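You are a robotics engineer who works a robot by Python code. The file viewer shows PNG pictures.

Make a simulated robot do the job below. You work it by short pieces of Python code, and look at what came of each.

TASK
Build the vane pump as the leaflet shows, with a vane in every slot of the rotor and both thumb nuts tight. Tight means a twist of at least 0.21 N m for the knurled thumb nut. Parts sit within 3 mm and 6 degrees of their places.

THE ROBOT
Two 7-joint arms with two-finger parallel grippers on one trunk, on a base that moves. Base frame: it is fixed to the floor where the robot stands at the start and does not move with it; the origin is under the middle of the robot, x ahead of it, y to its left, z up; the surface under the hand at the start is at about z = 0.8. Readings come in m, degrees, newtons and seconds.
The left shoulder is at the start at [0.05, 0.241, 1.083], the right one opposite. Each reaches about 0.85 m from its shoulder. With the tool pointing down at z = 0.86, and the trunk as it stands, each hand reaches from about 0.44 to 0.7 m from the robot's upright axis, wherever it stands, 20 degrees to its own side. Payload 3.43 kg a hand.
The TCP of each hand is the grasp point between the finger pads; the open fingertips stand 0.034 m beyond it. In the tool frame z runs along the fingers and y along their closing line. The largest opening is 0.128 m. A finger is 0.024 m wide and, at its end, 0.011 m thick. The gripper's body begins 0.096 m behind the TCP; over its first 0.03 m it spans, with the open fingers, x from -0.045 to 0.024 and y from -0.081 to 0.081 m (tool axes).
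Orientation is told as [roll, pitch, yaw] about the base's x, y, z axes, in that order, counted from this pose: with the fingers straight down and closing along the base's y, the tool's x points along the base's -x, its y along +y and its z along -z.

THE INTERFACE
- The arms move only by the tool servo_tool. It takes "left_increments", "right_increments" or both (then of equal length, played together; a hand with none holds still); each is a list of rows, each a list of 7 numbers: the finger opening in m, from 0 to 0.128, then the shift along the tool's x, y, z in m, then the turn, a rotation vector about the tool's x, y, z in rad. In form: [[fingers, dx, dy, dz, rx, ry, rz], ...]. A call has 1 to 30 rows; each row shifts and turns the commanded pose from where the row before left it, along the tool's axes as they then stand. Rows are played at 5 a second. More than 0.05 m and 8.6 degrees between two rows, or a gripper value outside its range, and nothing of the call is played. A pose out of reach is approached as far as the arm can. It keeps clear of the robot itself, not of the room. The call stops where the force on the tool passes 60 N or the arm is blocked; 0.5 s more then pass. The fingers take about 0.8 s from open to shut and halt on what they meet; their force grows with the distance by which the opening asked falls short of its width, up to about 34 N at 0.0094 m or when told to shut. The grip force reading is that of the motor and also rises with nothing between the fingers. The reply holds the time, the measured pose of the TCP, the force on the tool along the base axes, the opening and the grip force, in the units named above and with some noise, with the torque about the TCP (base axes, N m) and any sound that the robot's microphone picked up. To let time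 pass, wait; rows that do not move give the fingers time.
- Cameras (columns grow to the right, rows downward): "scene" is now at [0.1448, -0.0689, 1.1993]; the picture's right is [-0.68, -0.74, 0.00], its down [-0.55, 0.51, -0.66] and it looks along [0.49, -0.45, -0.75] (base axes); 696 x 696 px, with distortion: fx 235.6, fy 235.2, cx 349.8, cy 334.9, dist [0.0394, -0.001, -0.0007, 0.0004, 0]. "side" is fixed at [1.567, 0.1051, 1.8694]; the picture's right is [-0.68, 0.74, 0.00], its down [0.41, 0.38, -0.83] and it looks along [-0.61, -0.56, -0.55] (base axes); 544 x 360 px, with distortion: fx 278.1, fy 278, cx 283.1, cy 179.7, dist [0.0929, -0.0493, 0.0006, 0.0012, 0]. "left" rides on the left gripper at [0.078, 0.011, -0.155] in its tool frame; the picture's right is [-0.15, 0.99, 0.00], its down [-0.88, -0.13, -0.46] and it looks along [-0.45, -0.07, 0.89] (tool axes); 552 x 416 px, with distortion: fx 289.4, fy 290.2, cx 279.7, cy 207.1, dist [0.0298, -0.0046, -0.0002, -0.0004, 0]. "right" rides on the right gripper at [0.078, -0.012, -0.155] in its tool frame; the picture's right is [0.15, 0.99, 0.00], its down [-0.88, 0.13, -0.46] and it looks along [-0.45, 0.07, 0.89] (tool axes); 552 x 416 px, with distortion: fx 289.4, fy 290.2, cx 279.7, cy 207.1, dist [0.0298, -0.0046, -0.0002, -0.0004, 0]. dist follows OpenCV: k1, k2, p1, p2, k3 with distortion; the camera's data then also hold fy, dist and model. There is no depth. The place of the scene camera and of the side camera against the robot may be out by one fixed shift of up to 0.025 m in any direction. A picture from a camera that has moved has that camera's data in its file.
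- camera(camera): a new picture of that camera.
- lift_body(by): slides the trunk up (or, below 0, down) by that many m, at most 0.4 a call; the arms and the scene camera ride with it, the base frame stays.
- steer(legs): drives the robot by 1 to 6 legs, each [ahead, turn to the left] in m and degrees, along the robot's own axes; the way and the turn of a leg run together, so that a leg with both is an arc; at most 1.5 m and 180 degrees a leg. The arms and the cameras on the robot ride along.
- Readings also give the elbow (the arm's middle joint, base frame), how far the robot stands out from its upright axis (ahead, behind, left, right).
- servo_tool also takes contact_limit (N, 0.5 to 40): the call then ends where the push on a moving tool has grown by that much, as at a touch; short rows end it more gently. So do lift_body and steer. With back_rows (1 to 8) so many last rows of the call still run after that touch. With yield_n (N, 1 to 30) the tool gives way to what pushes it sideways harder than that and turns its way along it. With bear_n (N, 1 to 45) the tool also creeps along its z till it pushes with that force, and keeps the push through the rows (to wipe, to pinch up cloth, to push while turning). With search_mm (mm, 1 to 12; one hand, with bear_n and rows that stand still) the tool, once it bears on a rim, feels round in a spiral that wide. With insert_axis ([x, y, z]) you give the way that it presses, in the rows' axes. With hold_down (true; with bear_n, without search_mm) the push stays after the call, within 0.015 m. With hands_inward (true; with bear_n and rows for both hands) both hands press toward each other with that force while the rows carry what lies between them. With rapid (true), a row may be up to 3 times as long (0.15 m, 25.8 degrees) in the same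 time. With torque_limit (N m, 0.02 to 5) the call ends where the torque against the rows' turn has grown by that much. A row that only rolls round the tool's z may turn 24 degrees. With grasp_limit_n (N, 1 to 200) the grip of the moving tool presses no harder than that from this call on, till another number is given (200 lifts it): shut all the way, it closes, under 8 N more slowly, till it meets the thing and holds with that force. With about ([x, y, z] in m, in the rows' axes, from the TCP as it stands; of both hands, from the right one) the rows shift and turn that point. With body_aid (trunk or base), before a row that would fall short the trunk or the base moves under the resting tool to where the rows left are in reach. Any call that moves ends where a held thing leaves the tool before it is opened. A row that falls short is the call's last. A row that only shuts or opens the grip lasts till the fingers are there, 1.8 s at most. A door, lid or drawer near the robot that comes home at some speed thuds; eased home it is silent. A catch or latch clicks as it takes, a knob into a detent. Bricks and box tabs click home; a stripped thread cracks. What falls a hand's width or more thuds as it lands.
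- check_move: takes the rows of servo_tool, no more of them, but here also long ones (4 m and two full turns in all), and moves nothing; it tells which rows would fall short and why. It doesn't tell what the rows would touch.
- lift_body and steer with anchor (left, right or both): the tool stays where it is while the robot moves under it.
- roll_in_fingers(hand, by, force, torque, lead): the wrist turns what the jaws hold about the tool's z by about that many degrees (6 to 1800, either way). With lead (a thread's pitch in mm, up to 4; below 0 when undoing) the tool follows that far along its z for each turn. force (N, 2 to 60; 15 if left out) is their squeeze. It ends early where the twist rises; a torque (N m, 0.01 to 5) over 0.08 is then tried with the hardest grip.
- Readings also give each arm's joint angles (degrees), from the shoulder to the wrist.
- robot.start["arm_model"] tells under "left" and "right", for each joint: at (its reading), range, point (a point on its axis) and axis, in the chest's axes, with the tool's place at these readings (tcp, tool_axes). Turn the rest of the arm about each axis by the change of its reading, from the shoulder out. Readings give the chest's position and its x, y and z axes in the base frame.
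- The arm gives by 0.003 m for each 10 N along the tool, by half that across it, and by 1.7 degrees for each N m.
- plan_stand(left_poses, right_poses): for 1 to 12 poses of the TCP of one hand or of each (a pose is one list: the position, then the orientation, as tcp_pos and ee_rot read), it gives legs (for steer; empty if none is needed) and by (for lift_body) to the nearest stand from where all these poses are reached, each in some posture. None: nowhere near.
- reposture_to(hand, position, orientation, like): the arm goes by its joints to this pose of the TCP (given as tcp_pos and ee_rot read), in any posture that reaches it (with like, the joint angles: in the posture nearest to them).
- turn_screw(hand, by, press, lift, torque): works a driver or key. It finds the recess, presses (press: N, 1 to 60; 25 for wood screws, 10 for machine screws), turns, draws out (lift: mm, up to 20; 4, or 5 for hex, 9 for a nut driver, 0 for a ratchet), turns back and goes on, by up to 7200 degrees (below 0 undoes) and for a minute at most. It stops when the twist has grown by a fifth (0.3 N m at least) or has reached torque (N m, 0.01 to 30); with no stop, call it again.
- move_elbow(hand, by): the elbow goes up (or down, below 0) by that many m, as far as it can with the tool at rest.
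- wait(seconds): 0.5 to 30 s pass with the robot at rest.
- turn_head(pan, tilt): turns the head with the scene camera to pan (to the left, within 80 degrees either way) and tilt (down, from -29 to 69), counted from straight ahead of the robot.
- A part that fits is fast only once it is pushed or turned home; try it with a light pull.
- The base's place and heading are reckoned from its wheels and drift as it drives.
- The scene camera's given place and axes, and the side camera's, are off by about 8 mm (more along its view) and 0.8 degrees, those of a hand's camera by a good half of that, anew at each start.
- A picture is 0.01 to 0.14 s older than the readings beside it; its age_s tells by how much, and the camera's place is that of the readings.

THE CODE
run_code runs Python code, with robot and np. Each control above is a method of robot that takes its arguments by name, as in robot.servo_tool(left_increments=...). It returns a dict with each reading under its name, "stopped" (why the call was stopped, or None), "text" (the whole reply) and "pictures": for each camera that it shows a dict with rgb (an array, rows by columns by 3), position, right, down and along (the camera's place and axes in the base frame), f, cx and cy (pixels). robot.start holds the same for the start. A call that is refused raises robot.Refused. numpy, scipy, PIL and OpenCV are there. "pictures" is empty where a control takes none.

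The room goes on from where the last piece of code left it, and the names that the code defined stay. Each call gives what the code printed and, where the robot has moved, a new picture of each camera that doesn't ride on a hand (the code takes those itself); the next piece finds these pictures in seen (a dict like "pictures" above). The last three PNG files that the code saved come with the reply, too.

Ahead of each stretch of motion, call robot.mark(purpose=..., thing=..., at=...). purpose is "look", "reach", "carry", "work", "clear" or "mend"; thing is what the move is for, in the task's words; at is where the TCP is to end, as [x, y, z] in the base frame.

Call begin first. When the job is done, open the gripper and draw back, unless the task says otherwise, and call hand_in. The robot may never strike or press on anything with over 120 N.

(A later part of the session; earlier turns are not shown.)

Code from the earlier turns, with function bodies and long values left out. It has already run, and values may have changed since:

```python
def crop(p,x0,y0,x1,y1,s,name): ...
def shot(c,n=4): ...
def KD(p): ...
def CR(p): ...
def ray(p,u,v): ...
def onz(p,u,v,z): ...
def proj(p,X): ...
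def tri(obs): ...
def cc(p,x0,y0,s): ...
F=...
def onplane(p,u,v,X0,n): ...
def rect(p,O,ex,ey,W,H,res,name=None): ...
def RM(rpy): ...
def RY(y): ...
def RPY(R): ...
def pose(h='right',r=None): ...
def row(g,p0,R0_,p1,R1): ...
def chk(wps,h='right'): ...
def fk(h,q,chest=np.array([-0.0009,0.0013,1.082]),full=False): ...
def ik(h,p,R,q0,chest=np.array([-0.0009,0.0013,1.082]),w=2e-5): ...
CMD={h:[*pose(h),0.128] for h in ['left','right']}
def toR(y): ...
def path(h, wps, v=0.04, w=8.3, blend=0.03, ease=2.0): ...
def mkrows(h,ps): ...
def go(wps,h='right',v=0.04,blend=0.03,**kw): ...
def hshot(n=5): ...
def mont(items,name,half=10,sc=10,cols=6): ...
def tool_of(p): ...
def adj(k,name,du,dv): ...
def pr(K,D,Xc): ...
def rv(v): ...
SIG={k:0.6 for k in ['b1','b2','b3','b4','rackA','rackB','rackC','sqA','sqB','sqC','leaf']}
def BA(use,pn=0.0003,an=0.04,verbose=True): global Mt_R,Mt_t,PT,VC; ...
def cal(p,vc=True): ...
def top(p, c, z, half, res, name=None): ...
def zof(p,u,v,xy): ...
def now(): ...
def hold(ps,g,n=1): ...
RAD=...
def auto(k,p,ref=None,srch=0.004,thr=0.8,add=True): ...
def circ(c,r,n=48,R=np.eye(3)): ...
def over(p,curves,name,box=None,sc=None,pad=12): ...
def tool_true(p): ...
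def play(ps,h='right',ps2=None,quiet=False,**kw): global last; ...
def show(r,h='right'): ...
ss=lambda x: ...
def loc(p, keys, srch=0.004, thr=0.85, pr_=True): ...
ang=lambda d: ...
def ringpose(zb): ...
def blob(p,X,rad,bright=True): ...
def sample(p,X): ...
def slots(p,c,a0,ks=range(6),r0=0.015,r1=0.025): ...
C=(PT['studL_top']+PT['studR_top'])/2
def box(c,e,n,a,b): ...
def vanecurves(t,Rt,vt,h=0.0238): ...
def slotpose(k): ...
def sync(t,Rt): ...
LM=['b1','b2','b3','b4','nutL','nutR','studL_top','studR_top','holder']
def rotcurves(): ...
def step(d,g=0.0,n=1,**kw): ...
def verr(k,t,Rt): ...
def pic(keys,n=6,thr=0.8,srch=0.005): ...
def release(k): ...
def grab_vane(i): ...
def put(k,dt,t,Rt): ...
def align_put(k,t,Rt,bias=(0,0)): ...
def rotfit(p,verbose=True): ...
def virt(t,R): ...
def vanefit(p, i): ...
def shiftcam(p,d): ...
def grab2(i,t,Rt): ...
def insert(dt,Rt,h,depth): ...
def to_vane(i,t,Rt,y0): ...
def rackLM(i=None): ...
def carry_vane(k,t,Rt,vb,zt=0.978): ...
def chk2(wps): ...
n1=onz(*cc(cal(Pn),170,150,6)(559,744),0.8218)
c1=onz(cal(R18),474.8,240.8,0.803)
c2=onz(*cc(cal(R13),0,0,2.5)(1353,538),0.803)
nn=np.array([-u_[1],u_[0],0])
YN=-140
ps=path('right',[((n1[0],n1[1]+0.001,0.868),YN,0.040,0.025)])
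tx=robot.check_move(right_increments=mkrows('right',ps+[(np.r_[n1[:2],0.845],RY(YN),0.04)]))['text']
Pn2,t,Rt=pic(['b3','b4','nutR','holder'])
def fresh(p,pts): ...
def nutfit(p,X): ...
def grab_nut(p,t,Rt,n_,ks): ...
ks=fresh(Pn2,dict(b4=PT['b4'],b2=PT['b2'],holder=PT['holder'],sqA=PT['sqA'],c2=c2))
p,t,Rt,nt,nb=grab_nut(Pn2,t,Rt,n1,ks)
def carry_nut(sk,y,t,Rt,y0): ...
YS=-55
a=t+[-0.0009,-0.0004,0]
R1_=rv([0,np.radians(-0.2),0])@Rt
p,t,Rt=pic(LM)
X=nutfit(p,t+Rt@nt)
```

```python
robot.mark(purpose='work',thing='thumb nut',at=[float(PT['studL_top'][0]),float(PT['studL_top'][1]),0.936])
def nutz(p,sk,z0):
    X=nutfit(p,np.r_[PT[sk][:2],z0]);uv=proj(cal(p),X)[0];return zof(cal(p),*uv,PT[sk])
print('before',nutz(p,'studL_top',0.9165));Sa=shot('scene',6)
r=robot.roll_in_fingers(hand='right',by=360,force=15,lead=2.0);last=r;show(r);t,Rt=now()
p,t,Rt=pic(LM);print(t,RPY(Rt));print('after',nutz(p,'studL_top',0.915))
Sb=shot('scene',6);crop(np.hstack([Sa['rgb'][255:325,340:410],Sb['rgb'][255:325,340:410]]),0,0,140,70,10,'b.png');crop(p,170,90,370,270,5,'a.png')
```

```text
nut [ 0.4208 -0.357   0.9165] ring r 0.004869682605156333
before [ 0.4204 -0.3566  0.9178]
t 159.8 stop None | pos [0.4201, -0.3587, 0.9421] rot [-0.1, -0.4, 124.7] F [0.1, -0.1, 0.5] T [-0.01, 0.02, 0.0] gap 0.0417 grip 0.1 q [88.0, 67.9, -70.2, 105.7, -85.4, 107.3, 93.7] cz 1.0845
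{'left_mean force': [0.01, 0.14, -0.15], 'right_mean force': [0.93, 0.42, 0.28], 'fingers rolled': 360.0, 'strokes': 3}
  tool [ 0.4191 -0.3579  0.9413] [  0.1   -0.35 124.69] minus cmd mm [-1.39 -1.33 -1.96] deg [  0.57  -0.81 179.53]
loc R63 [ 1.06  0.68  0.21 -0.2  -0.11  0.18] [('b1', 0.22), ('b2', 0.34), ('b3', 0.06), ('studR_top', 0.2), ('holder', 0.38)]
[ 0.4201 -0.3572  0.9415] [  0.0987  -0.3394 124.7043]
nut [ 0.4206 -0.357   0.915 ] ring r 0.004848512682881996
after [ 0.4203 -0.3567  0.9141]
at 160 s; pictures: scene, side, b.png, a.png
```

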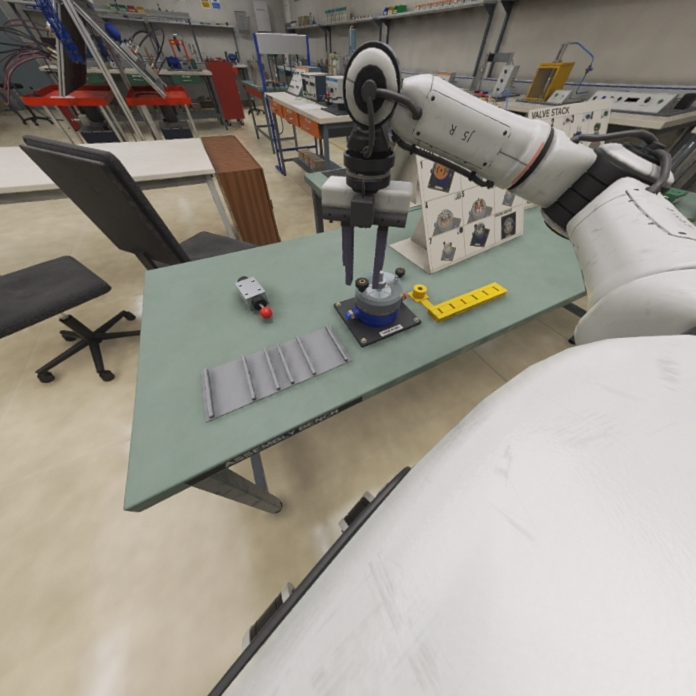

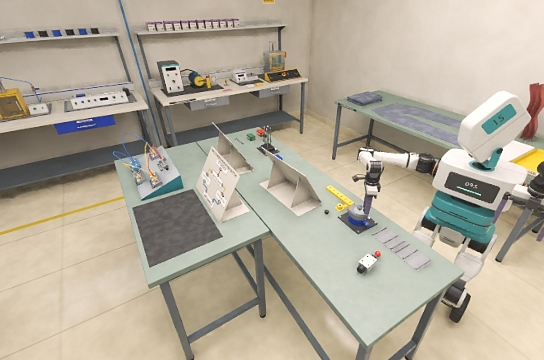

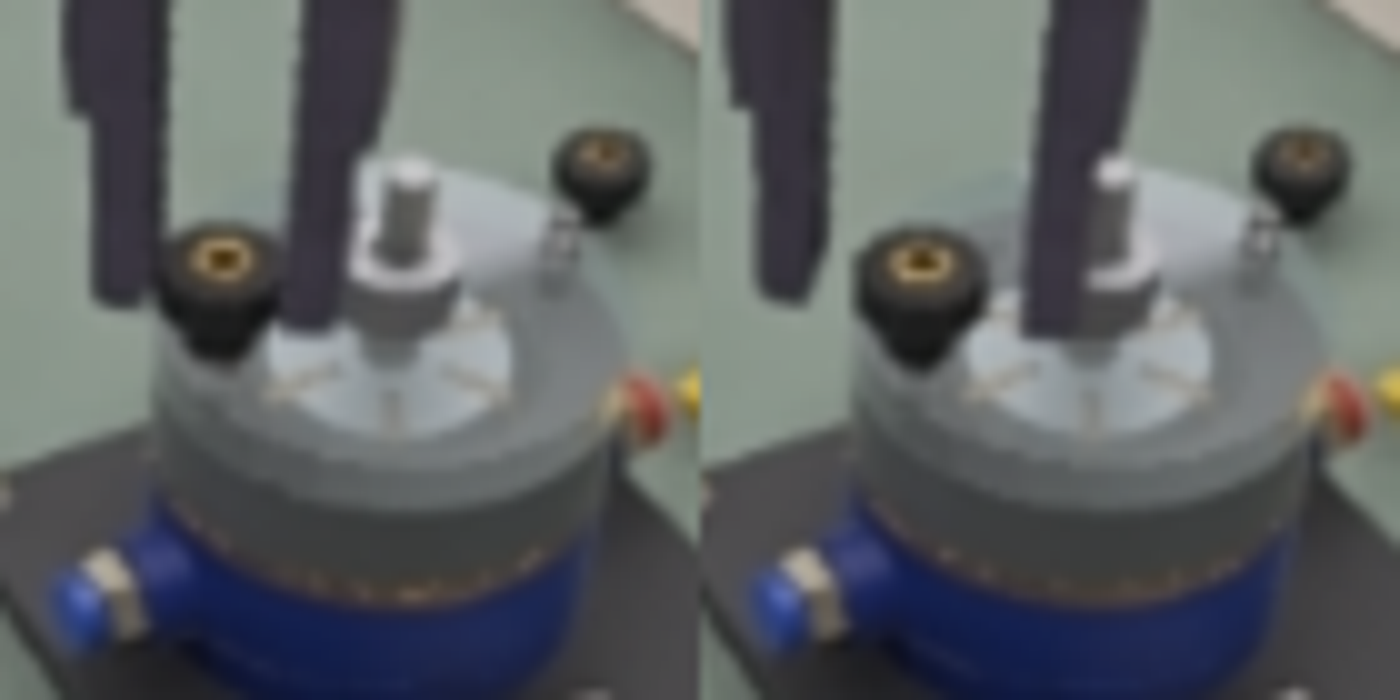

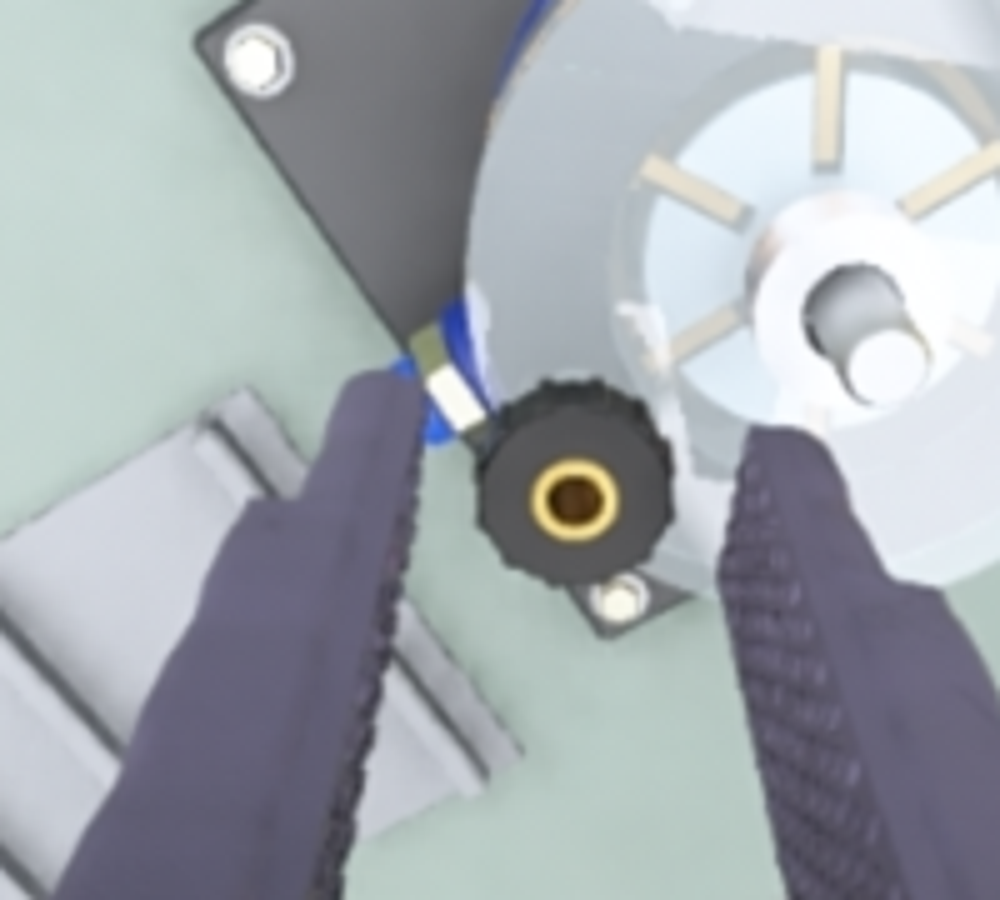

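```python
r=robot.roll_in_fingers(hand='right',by=1800,force=15,lead=1.0,torque=0.33);last=r;show(r);t,Rt=now()
p,t,Rt=pic(LM);print(t,RPY(Rt));print('after',nutz(p,'studL_top',0.910))
Sb=shot('scene',6);crop(np.hstack([Sa['rgb'][255:325,340:410],Sb['rgb'][255:325,340:410]]),0,0,140,70,10,'b.png');crop(p,170,90,370,270,5,'a.png')
print(r['text'][-700:])
```

```text
t 217.9 stop the twist at the wrist rose to the torque asked for | pos [0.4199, -0.3584, 0.9381] rot [0.0, -0.1, 158.7] F [-0.8, 0.4, 0.1] T [0.02, 0.02, -0.01] gap 0.0417 grip 0.0 q [70.2, 63.6, -48.1, 106.1, -92.0, 115.5, 60.1] cz 1.0852
{'left_mean force': [0.02, -0.05, 0.06], 'right_mean force': [0.01, 0.3, 0.08], 'fingers rolled': 1104.0, 'strokes': 9}
  tool [ 0.419  -0.3572  0.9384] [  0.19  -0.06 158.64] minus cmd mm [-1.42 -0.64 -4.84] deg [  -0.44    0.18 -146.53]
loc R64 [ 1.28 -0.04  0.02 -0.03 -0.18  0.08] [('b1', 0.16), ('b3', 0.1), ('b4', 0.05), ('nutR', 0.1), ('holder', 0.29)]
[ 0.4203 -0.3572  0.9384] [  0.1875  -0.0521 158.6413]
nut [ 0.42   -0.3571  0.91  ] ring r 0.004899806907400209
after [ 0.4201 -0.3571  0.9103]
, 1.2601]
right_tcp_pos: [0.4199, -0.3584, 0.9381]
right_ee_rot: [0.0, -0.1, 158.7]
right_ft_force: [-0.8, 0.4, 0.1]
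right_mean force: [0.01, 0.3, 0.08]
right_torque: [0.02, 0.02, -0.01]
right_finger_gap: 0.0417
right_grip_force: 0.0
right_joint angles: [70.2, 63.6, -48.1, 106.1, -92.0, 115.5, 60.1]
right_elbow: [0.1969, -0.5102, 1.0447]
trunk travel left (down, up): [-0.256, 0.145]
robot x, y, heading: [0.0018, -0.0001, -0.3]
stands out: [0.518, 0.28, 0.503, 0.583]
chest position: [0.0002, 0.0002, 1.0852]
chest axes: [[1.0, 0.0, 0.0], [0.0, 1.0, 0.0], [0.0, 0.0, 1.0]]
head pan, tilt: [-42.6, 48.7]
fingers rolled: 1104.0
strokes: 9
stopped: the twist at the wrist rose to the torque asked for
at 218 s; pictures: scene, side, b.png, a.png
```

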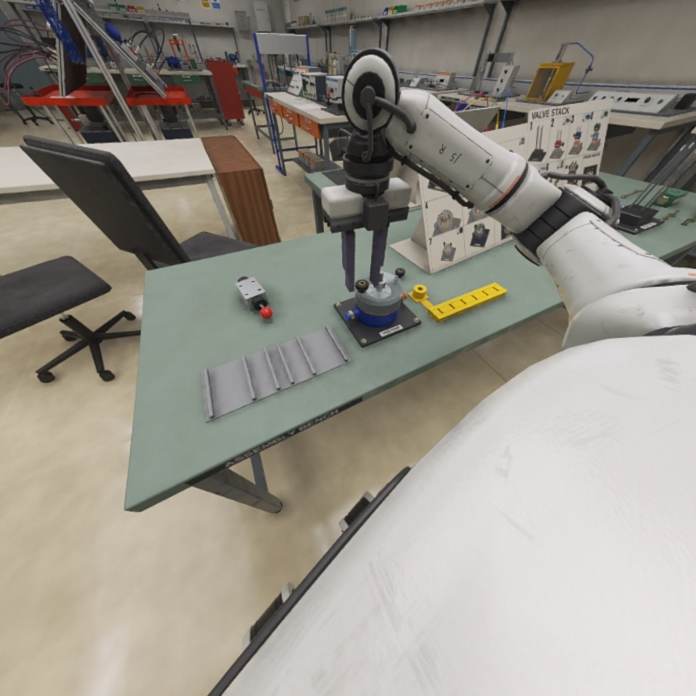

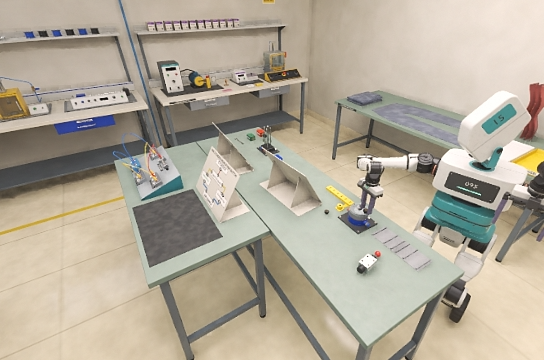

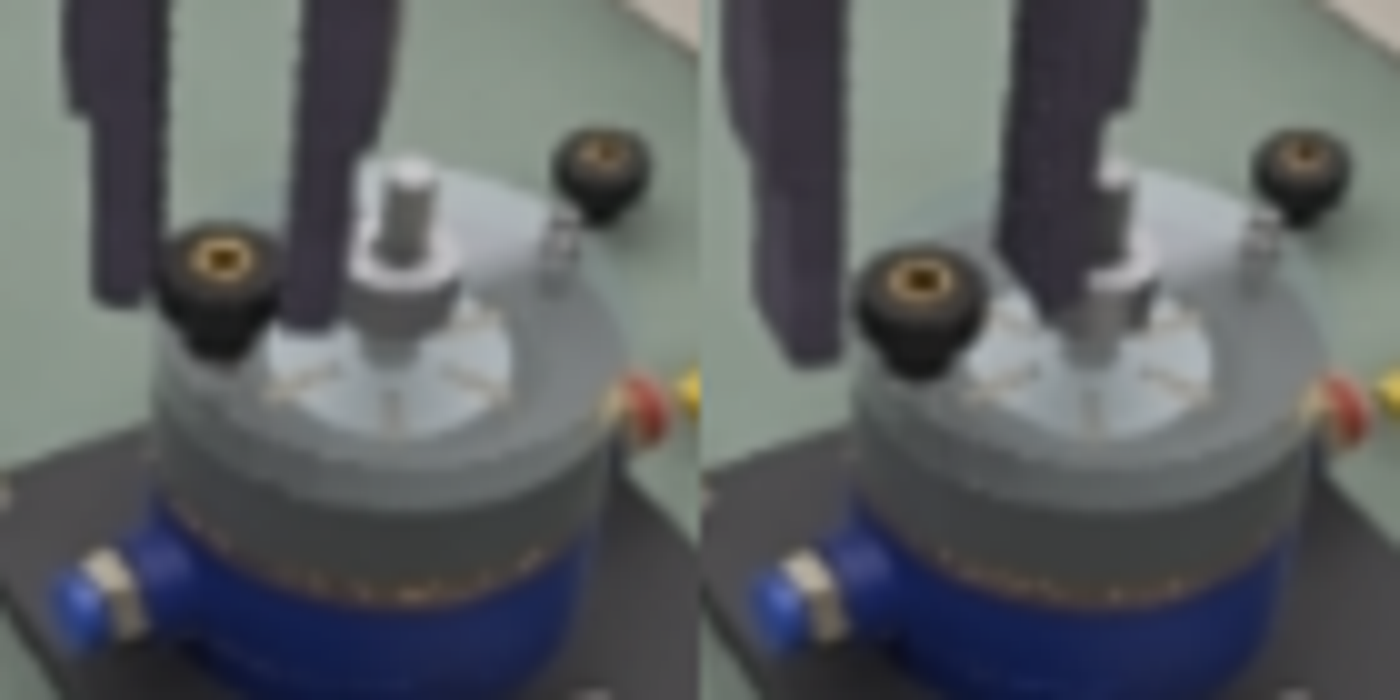

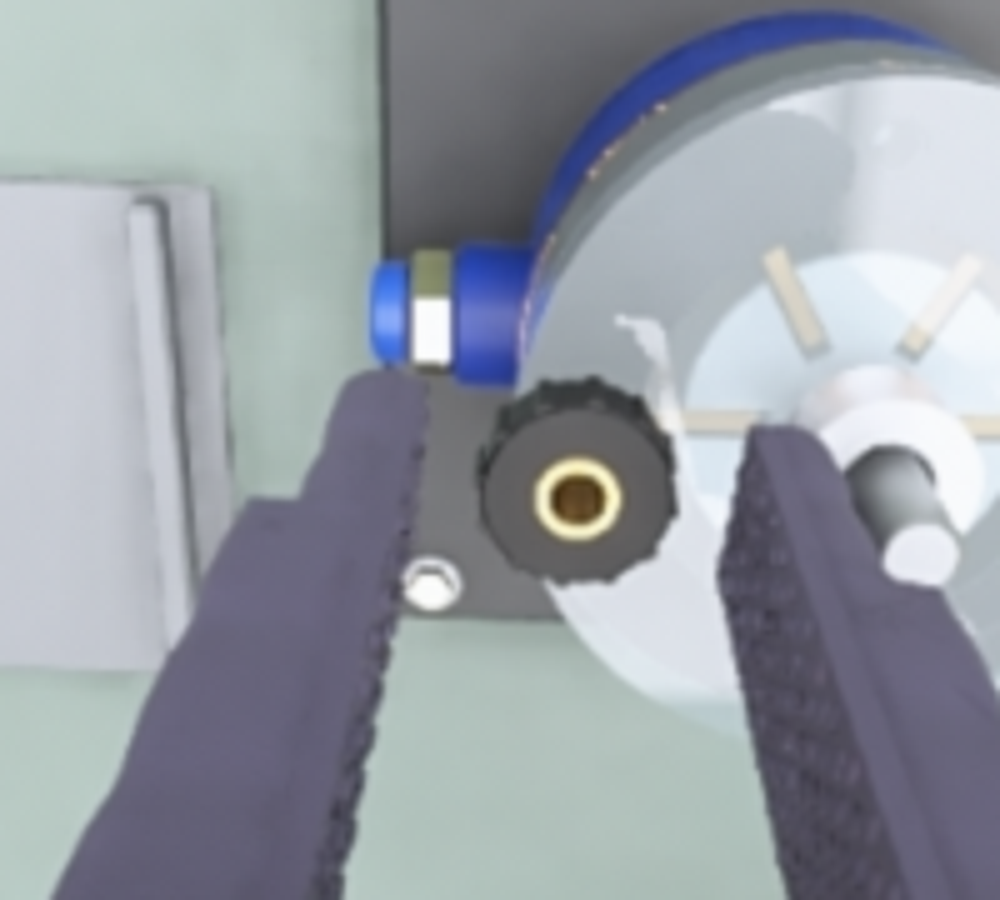

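```python
CMD['right'][2]=0.0417;sync(t,Rt);n2=PT['nutR'].copy();YN=-103
ps=path('right',[((t[0],t[1],0.962),Rt,0.0417,0.018),((t[0]+0.008,t[1]-0.008,0.978),-192,0.0417,0.03),((n2[0]+0.004,n2[1]+0.06,0.945),-122,0.0417),((n2[0],n2[1],0.895),YN,0.0417,0.03),((n2[0],n2[1],0.869),YN,0.0417,0.02)],blend=0.02)
tx=robot.check_move(right_increments=mkrows('right',ps+[(np.r_[n2[:2],0.845],RY(YN),0.04)]))['text'];print(len(ps),tx);assert tx.startswith('every')
print(min(min(((q+R_@np.array([a,b,0]))-c1)@nn for a in(-.045,.024) for b in(-.081,.081)) for q,R_,g in ps))
robot.mark(purpose='reach',thing='thumb nut',at=[float(n2[0]),float(n2[1]),0.848])
play(ps);now()
Pn3,t,Rt=pic(['b2','b3','b4','nutR','holder']);print(t,RPY(Rt))
crop(Pn3,0,0,552,416,2,'a.png')
```

```text
17 every row is in reach
0.03270151685490231
t 221.6 stop None | pos [0.4722, -0.5646, 0.8697] rot [0.1, 0.3, -102.9] F [0.2, 0.7, 0.1] T [0.0, -0.03, -0.01] gap 0.0417 grip 0.1 q [82.9, 69.7, -75.5, 66.4, -95.2, 96.1, -80.9] cz 1.0851
  tool [ 0.4723 -0.5643  0.8689] [   0.17    0.19 -102.99] minus cmd mm [-0.07 -1.98 -0.13] deg [ 0.15 -0.2   0.01]
loc R65 [-0.24  0.23 -0.05  0.   -0.01 -0.06] [('b4', 0.03), ('nutR', 0.06), ('holder', 0.11)]
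[ 0.4721 -0.5641  0.8688] [   0.1656    0.1945 -102.9895]
at 222 s; pictures: scene, side, a.png
```

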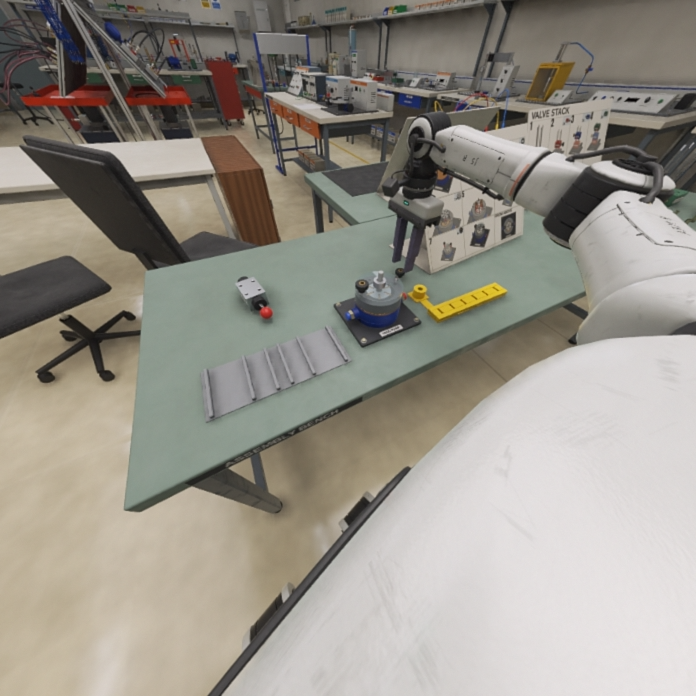

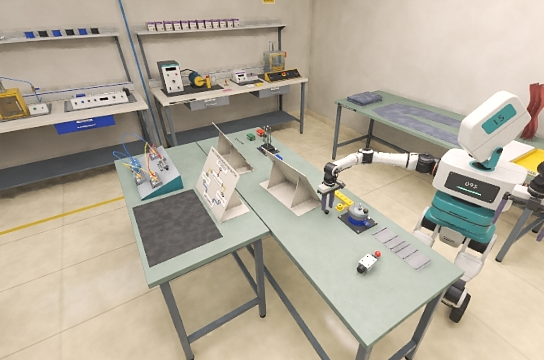

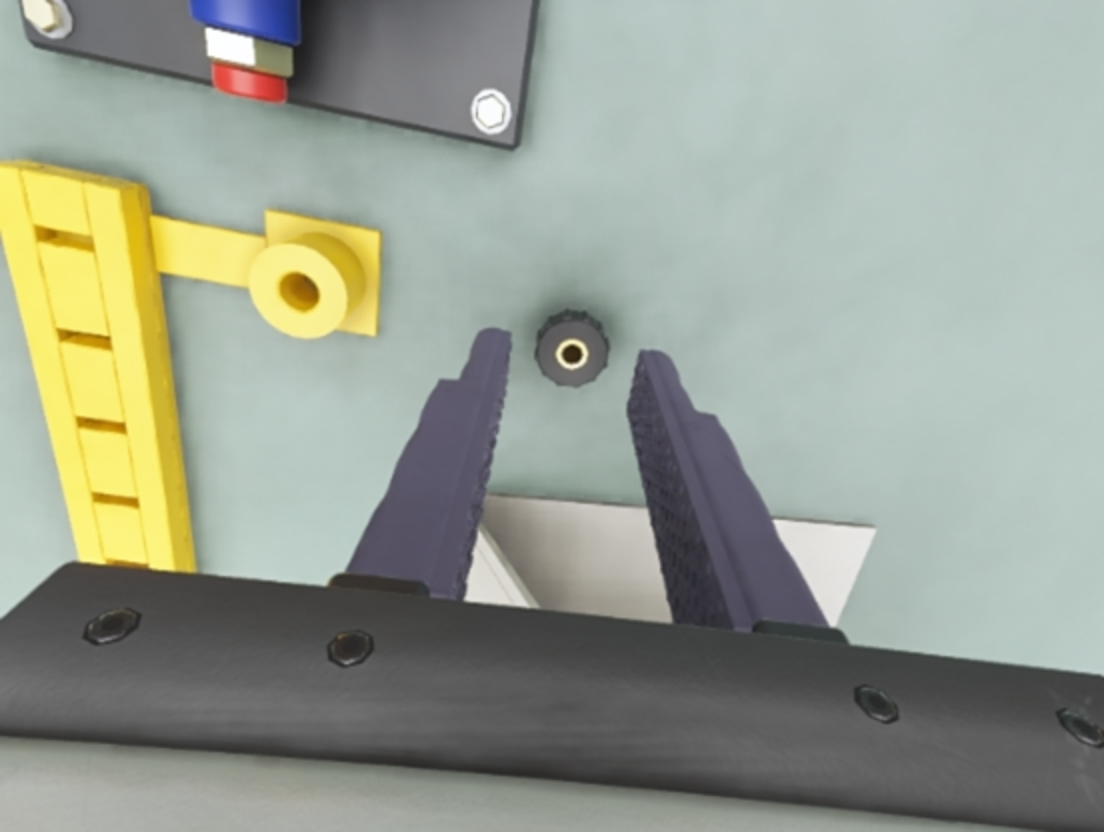

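```python
ks=fresh(Pn3,dict(b4=PT['b4'],holder=PT['holder'],sqA=PT['sqA'],c2=c2,rk3=PT['rk3']));print(ks)
p,t,Rt,nt,nb=grab_nut(Pn3,t,Rt,n2,ks)
LM=['b1','b2','b3','b4','holder']
S=PT['studR_top'];tg=S+[0,0,0.004]-RY(YN)@nb;sync(t,Rt);u=(t-tg)[:2];u/=np.linalg.norm(u)
ps=path('right',[(t+[0,0.002,0.03],Rt,0.012,0.018),((*(tg[:2]+u*0.06),0.967),YN,0.012,0.032),((tg[0],tg[1],0.967),YN,0.012,0.025),(tg,YN,0.012,0.012)],blend=0.015)
tx=robot.check_move(right_increments=mkrows('right',ps))['text'];print(len(ps),tx);assert tx.startswith('every')
robot.mark(purpose='carry',thing='thumb nut',at=[float(tg[0]),float(tg[1]),float(tg[2]-0.007)])
play(ps);now()
p,t,Rt=pic(LM);print(t,RPY(Rt));X=nutfit(p,t+Rt@nt);print('in hand',Rt.T@(X-t)*1e3,'to stud',(S-(t+Rt@nb))*1e3)
print('first nut',nutfit(p,np.r_[PT['studL_top'][:2],0.910])-PT['studL_top'])
over(cal(p),[circ(t+Rt@nt,.0125),circ(t+Rt@nb,.007),circ(S,.003),circ(np.r_[C[:2],0.890],.0523)],'a.png',sc=5)
```

```text
['b4@', 'holder@', 'sqA@', 'c2@', 'rk3@']
nut [ 0.4728 -0.5624  0.8218] ring r 0.004886565357894745
[  0.6339   1.5614 -20.9913]
t 223.2 stop None | pos [0.4735, -0.562, 0.8478] rot [0.0, 0.3, -103.0] F [-0.9, -0.6, -0.4] T [-0.01, 0.0, 0.01] gap 0.0259 grip 33.9 q [80.3, 69.5, -76.0, 66.6, -94.8, 93.2, -80.5] cz 1.0851
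loc R66 [-1.8  -0.76 -0.4   0.17  0.38  0.17] [('b4@', 0.25), ('holder@', 0.14), ('sqA@', 0.06), ('c2@', 0.27), ('rk3@', 0.49)]
nut [ 0.4732 -0.5627  0.8218] ring r 0.0048798863970923164
in hand [-1.7401 -0.2556 25.238 ] [-1.8644 -0.3253 45.2375]
12 every row is in reach
t 226.1 stop None | pos [0.3977, -0.4378, 0.9501] rot [-0.4, -0.1, -102.9] F [0.4, -0.1, 0.0] T [-0.02, -0.02, -0.03] gap 0.0259 grip 33.7 q [91.4, 77.9, -72.9, 102.2, -85.5, 108.3, -52.0] cz 1.0845
  tool [ 0.3995 -0.4373  0.9512] [  -0.21   -0.1  -103.01] minus cmd mm [1.43 0.88 2.14] deg [-0.05  0.23 -0.01]
loc R67 [-0.7   0.15 -0.73  0.04  0.13  0.1 ] [('b2', 0.3), ('b3', 0.47), ('b4', 0.35), ('holder', 0.28)]
[ 0.3988 -0.4372  0.9505] [  -0.2208   -0.1016 -103.0088]
nut [ 0.3981 -0.4388  0.9252] ring r 0.004875435070952378
in hand [-1.7126 -0.2535 25.2379] to stud [-0.5436 -0.987  -5.4133]
nut [ 0.4213 -0.3569  0.91  ] ring r 0.004315825952119787
first nut [ 0.0011 -0.0001  0.0103]
a.png [208, 19, 382, 221] 5
at 226 s; pictures: scene, side, a.png
```

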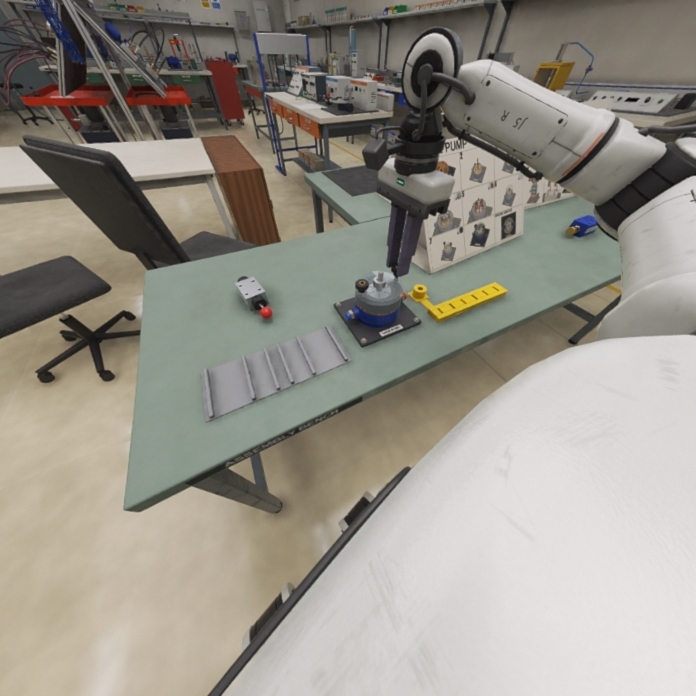

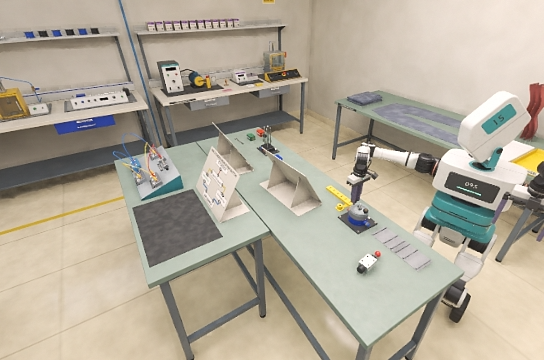

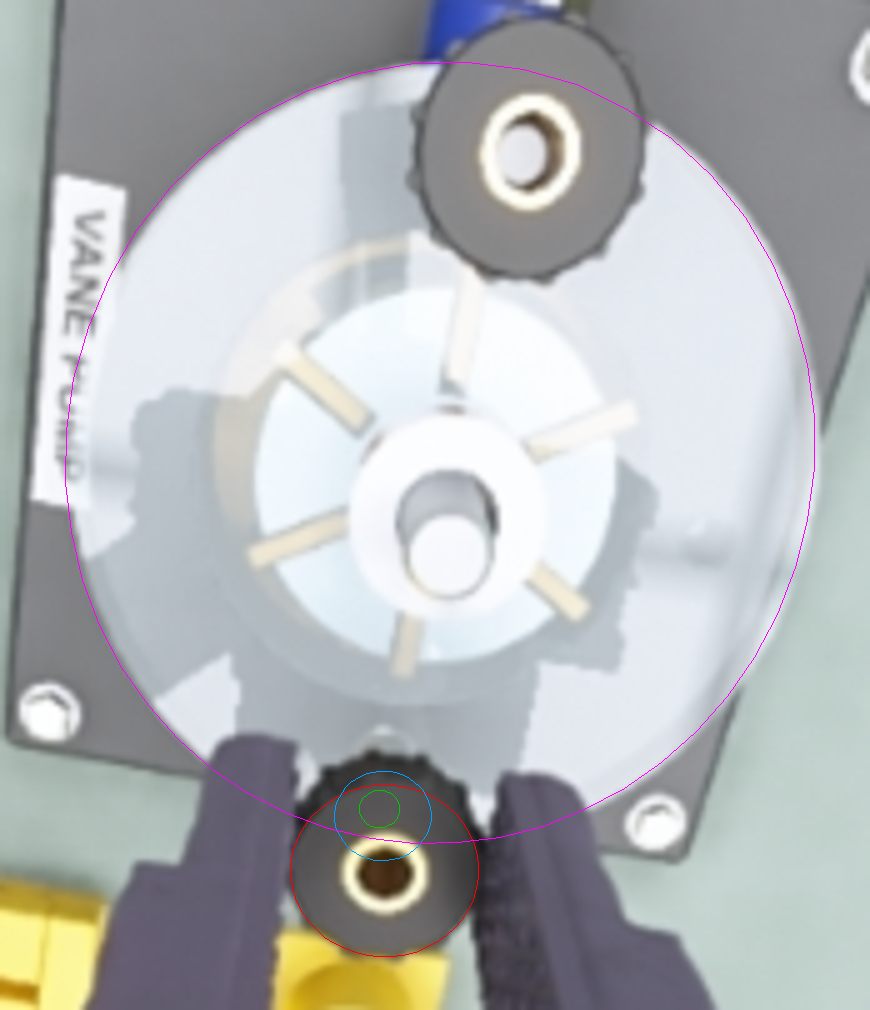

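```python
sync(t,Rt);a=t+[-0.0004,-0.0009,0];R1_=rv([np.radians(0.15),0,0])@Rt
r=play([(a+[0,0,-z],R1_,0.012) for z in [0.0015,0.0035,0.005,0.0065,0.008,0.0095,0.011,0.0125,0.014]],contact_limit=4)
p,t,Rt=pic(LM);print(t,RPY(Rt));X=nutfit(p,t+Rt@nt);print('in hand',Rt.T@(X-t)*1e3,'to stud',(S-(t+Rt@nb))*1e3)
Sa=shot('scene');crop(Sa,350,245,420,315,12,'b.png')
```

```text
t 228.1 stop stopped in row 8 (right hand): the force on the tool changed by as much as was asked; the commanded pose now lies on the row's line, as far along as the tool got | pos [0.398, -0.4391, 0.9422] rot [-0.4, 0.0, -102.9] F [0.6, 0.3, 0.7] T [0.05, 0.02, 0.02] gap 0.0258 grip 34.2 q [90.4, 78.4, -73.2, 102.6, -85.8, 107.1, -52.3] cz 1.0845
loc R68 [-1.41  0.35  0.19  0.04  0.14  0.04] [('b2', 0.41), ('b3', 0.32), ('b4', 0.33), ('holder', 0.03)]
[ 0.3986 -0.4385  0.9417] [  -0.1857   -0.0199 -102.9414]
nut [ 0.3979 -0.44    0.9164] ring r 0.004861887482596159
in hand [-1.574  -0.2774 25.238 ] to stud [-0.4204  0.2704  3.372 ]
at 228 s; pictures: scene, side, b.png
```

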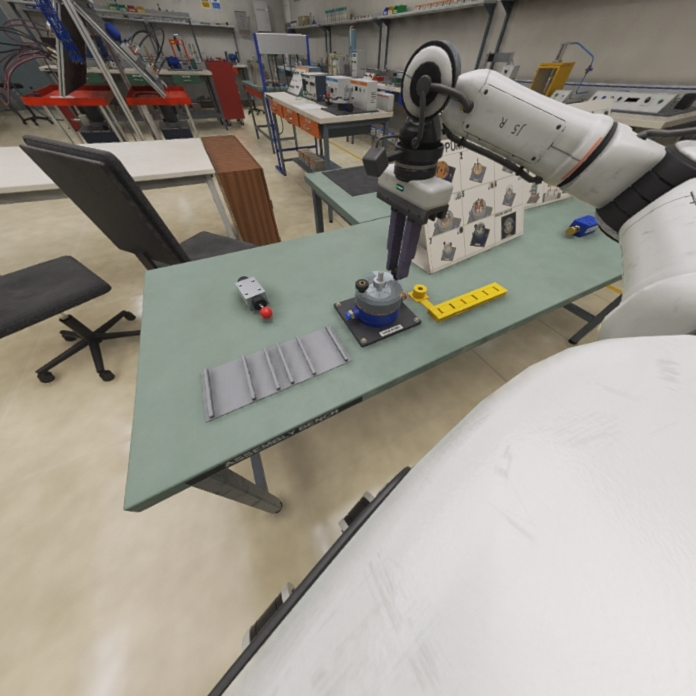

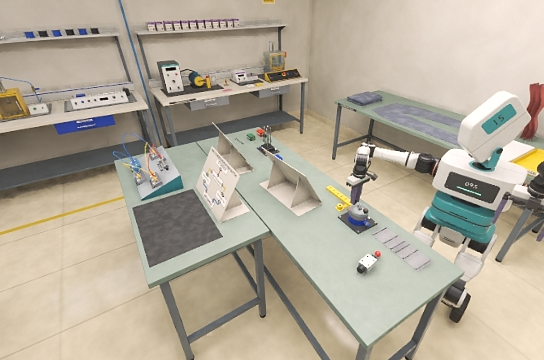

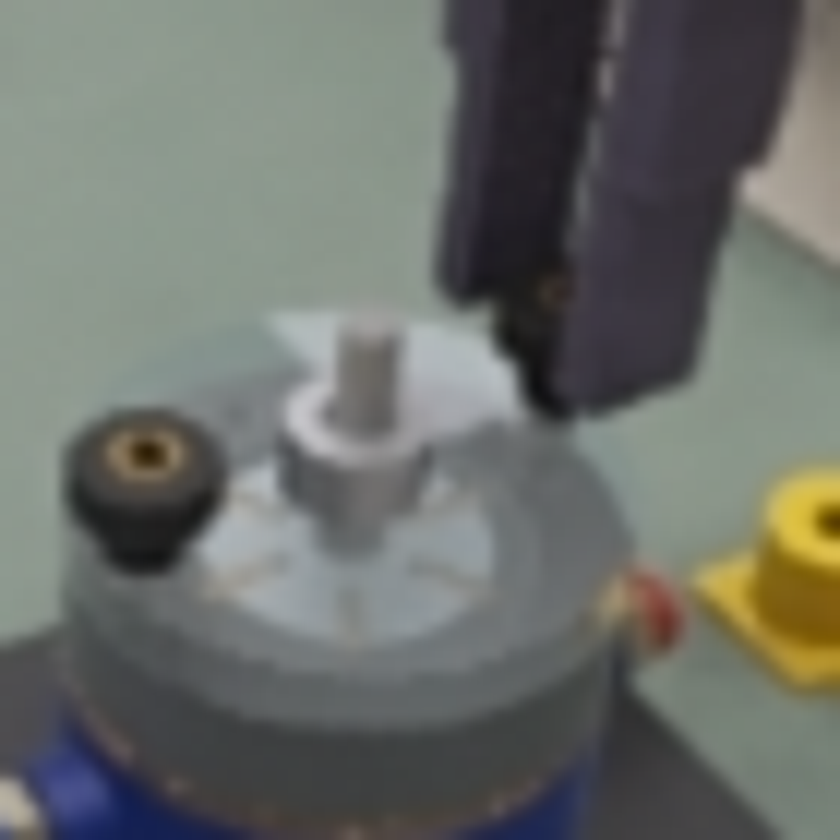

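```python
robot.mark(purpose='work',thing='thumb nut',at=[float(S[0]),float(S[1]),0.938])
sync(t,Rt);ax=np.array([-0.0016,-0.0002,0.0]);c0=t+Rt@ax;ps=[]
for i in range(1,17):
    Ri=Rt@rv([0,0,np.radians(8.3*i)]);ps.append((c0-Ri@ax+[0,0,-0.0003-0.0007*i/16],Ri,0.012))
r=play(ps,torque_limit=0.15);assert not r['stopped']
r=play(hold([],0.035,1))
p,t,Rt=pic(LM);print(t,RPY(Rt));print(nutz(p,'studR_top',0.916),(S-t)*1e3)
Sb=shot('scene');crop(Sb,350,245,420,315,12,'b.png');crop(p,170,90,370,270,5,'a.png')
```

```text
t 231.6 stop None | pos [0.3984, -0.4418, 0.9416] rot [0.1, 0.1, 124.1] F [-0.3, -3.3, 3.0] T [-0.07, -0.06, 0.06] gap 0.0256 grip 33.9 q [87.6, 78.7, -70.5, 102.6, -86.8, 106.9, 80.2] cz 1.0858
t 232.7 stop None | pos [0.3982, -0.4419, 0.9415] rot [0.1, 0.1, 124.0] F [-0.4, -0.6, 0.3] T [0.0, 0.01, 0.02] gap 0.0348 grip 0.1 q [87.6, 78.8, -70.5, 102.7, -86.7, 106.9, 80.3] cz 1.0857
{'left_mean force': [0.18, 0.07, -0.34], 'right_mean force': [0.21, -0.3, 0.4]}
loc R69 [ 1.84  0.81  0.2   0.14 -0.15  0.13] [('b2', 0.43), ('b3', 0.52), ('b4', 0.22), ('holder', 0.22)]
[ 0.3984 -0.4414  0.9412] [  0.2482   0.1068 123.8443]
nut [ 0.3979 -0.4401  0.916 ] ring r 0.004853681159197042
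[ 0.3975 -0.4398  0.915 ] [ -1.0822   1.4624 -41.392 ]
at 233 s; pictures: scene, side, b.png, a.png
```

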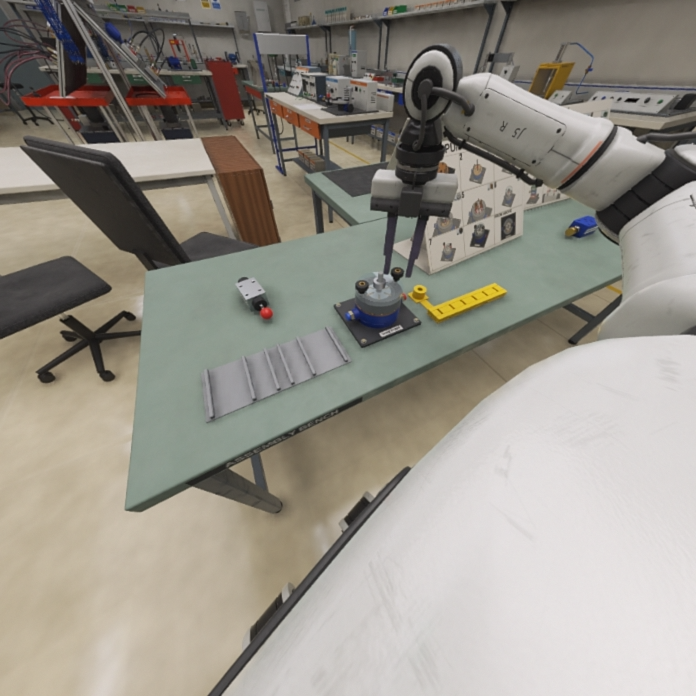

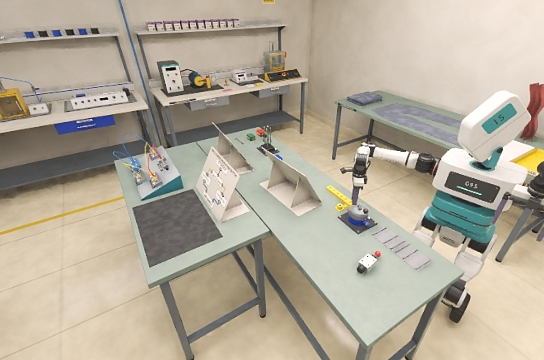

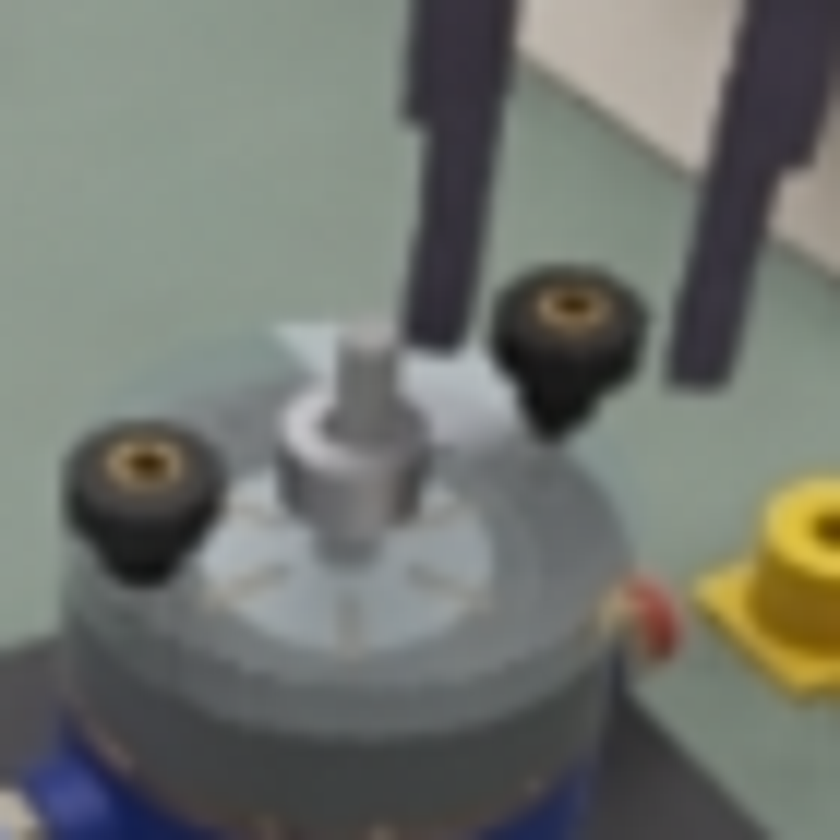

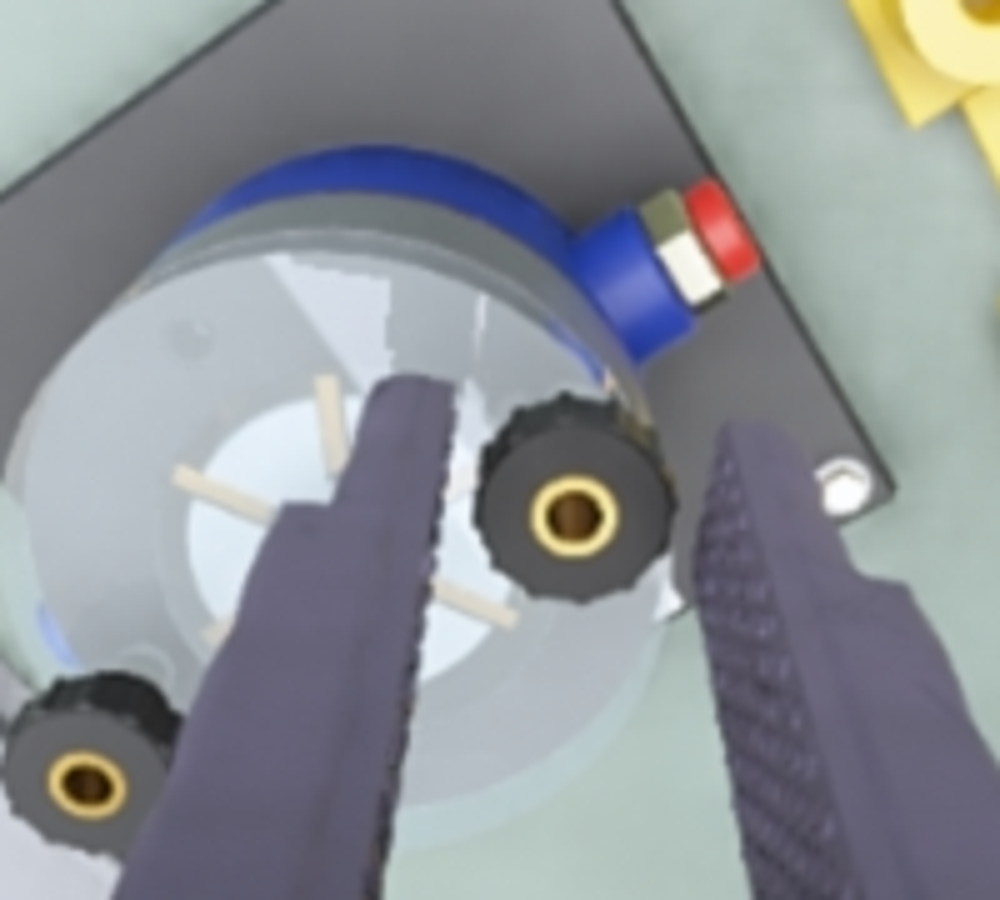

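```python
step([-0.0007,0.0014,0],g=0.035,n=1)
r=robot.roll_in_fingers(hand='right',by=1800,force=15,lead=0.8,torque=0.33);last=r;show(r);t,Rt=now()
p,t,Rt=pic(LM);print(t,RPY(Rt));print('after',nutz(p,'studR_top',0.910))
Sb=shot('scene',6);crop(Sb,345,250,420,325,12,'b.png');crop(p,150,70,400,290,4,'a.png')
```

```text
t 233.4 stop None | pos [0.3978, -0.4395, 0.941] rot [0.2, -0.3, 124.3] F [-0.1, -0.7, 0.8] T [0.0, 0.02, 0.0] gap 0.0348 grip 0.1 q [87.6, 78.6, -70.4, 102.7, -86.3, 107.1, 80.2] cz 1.0857
t 303.1 stop the twist at the wrist rose to the torque asked for | pos [0.398, -0.4438, 0.94] rot [0.1, 0.2, 108.6] F [-0.6, -0.9, -0.4] T [-0.03, 0.0, 0.01] gap 0.0607 grip 0.0 q [63.5, 75.4, -42.2, 102.6, -91.8, 113.0, 95.4] cz 1.0876
{'left_mean force': [-0.08, 0.02, 0.07], 'right_mean force': [0.08, 0.2, 0.09], 'fingers rolled': 1331.0, 'strokes': 10}
  tool [ 0.3979 -0.443   0.9414] [  0.34   0.07 108.72] minus cmd mm [-0.23 -2.91  0.69] deg [ -0.27   0.09 -15.54]
loc R70 [ 0.7   0.99 -0.38  0.11 -0.06  0.02] [('b2', 0.16), ('b3', 0.16), ('b4', 0.33), ('holder', 0.29)]
[ 0.3986 -0.442   0.941 ] [  0.3375   0.0699 108.7191]
nut [ 0.3975 -0.439   0.91  ] ring r 0.00491494813514178
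after [ 0.3978 -0.4397  0.9116]
at 303 s; pictures: scene, side, b.png, a.png
```

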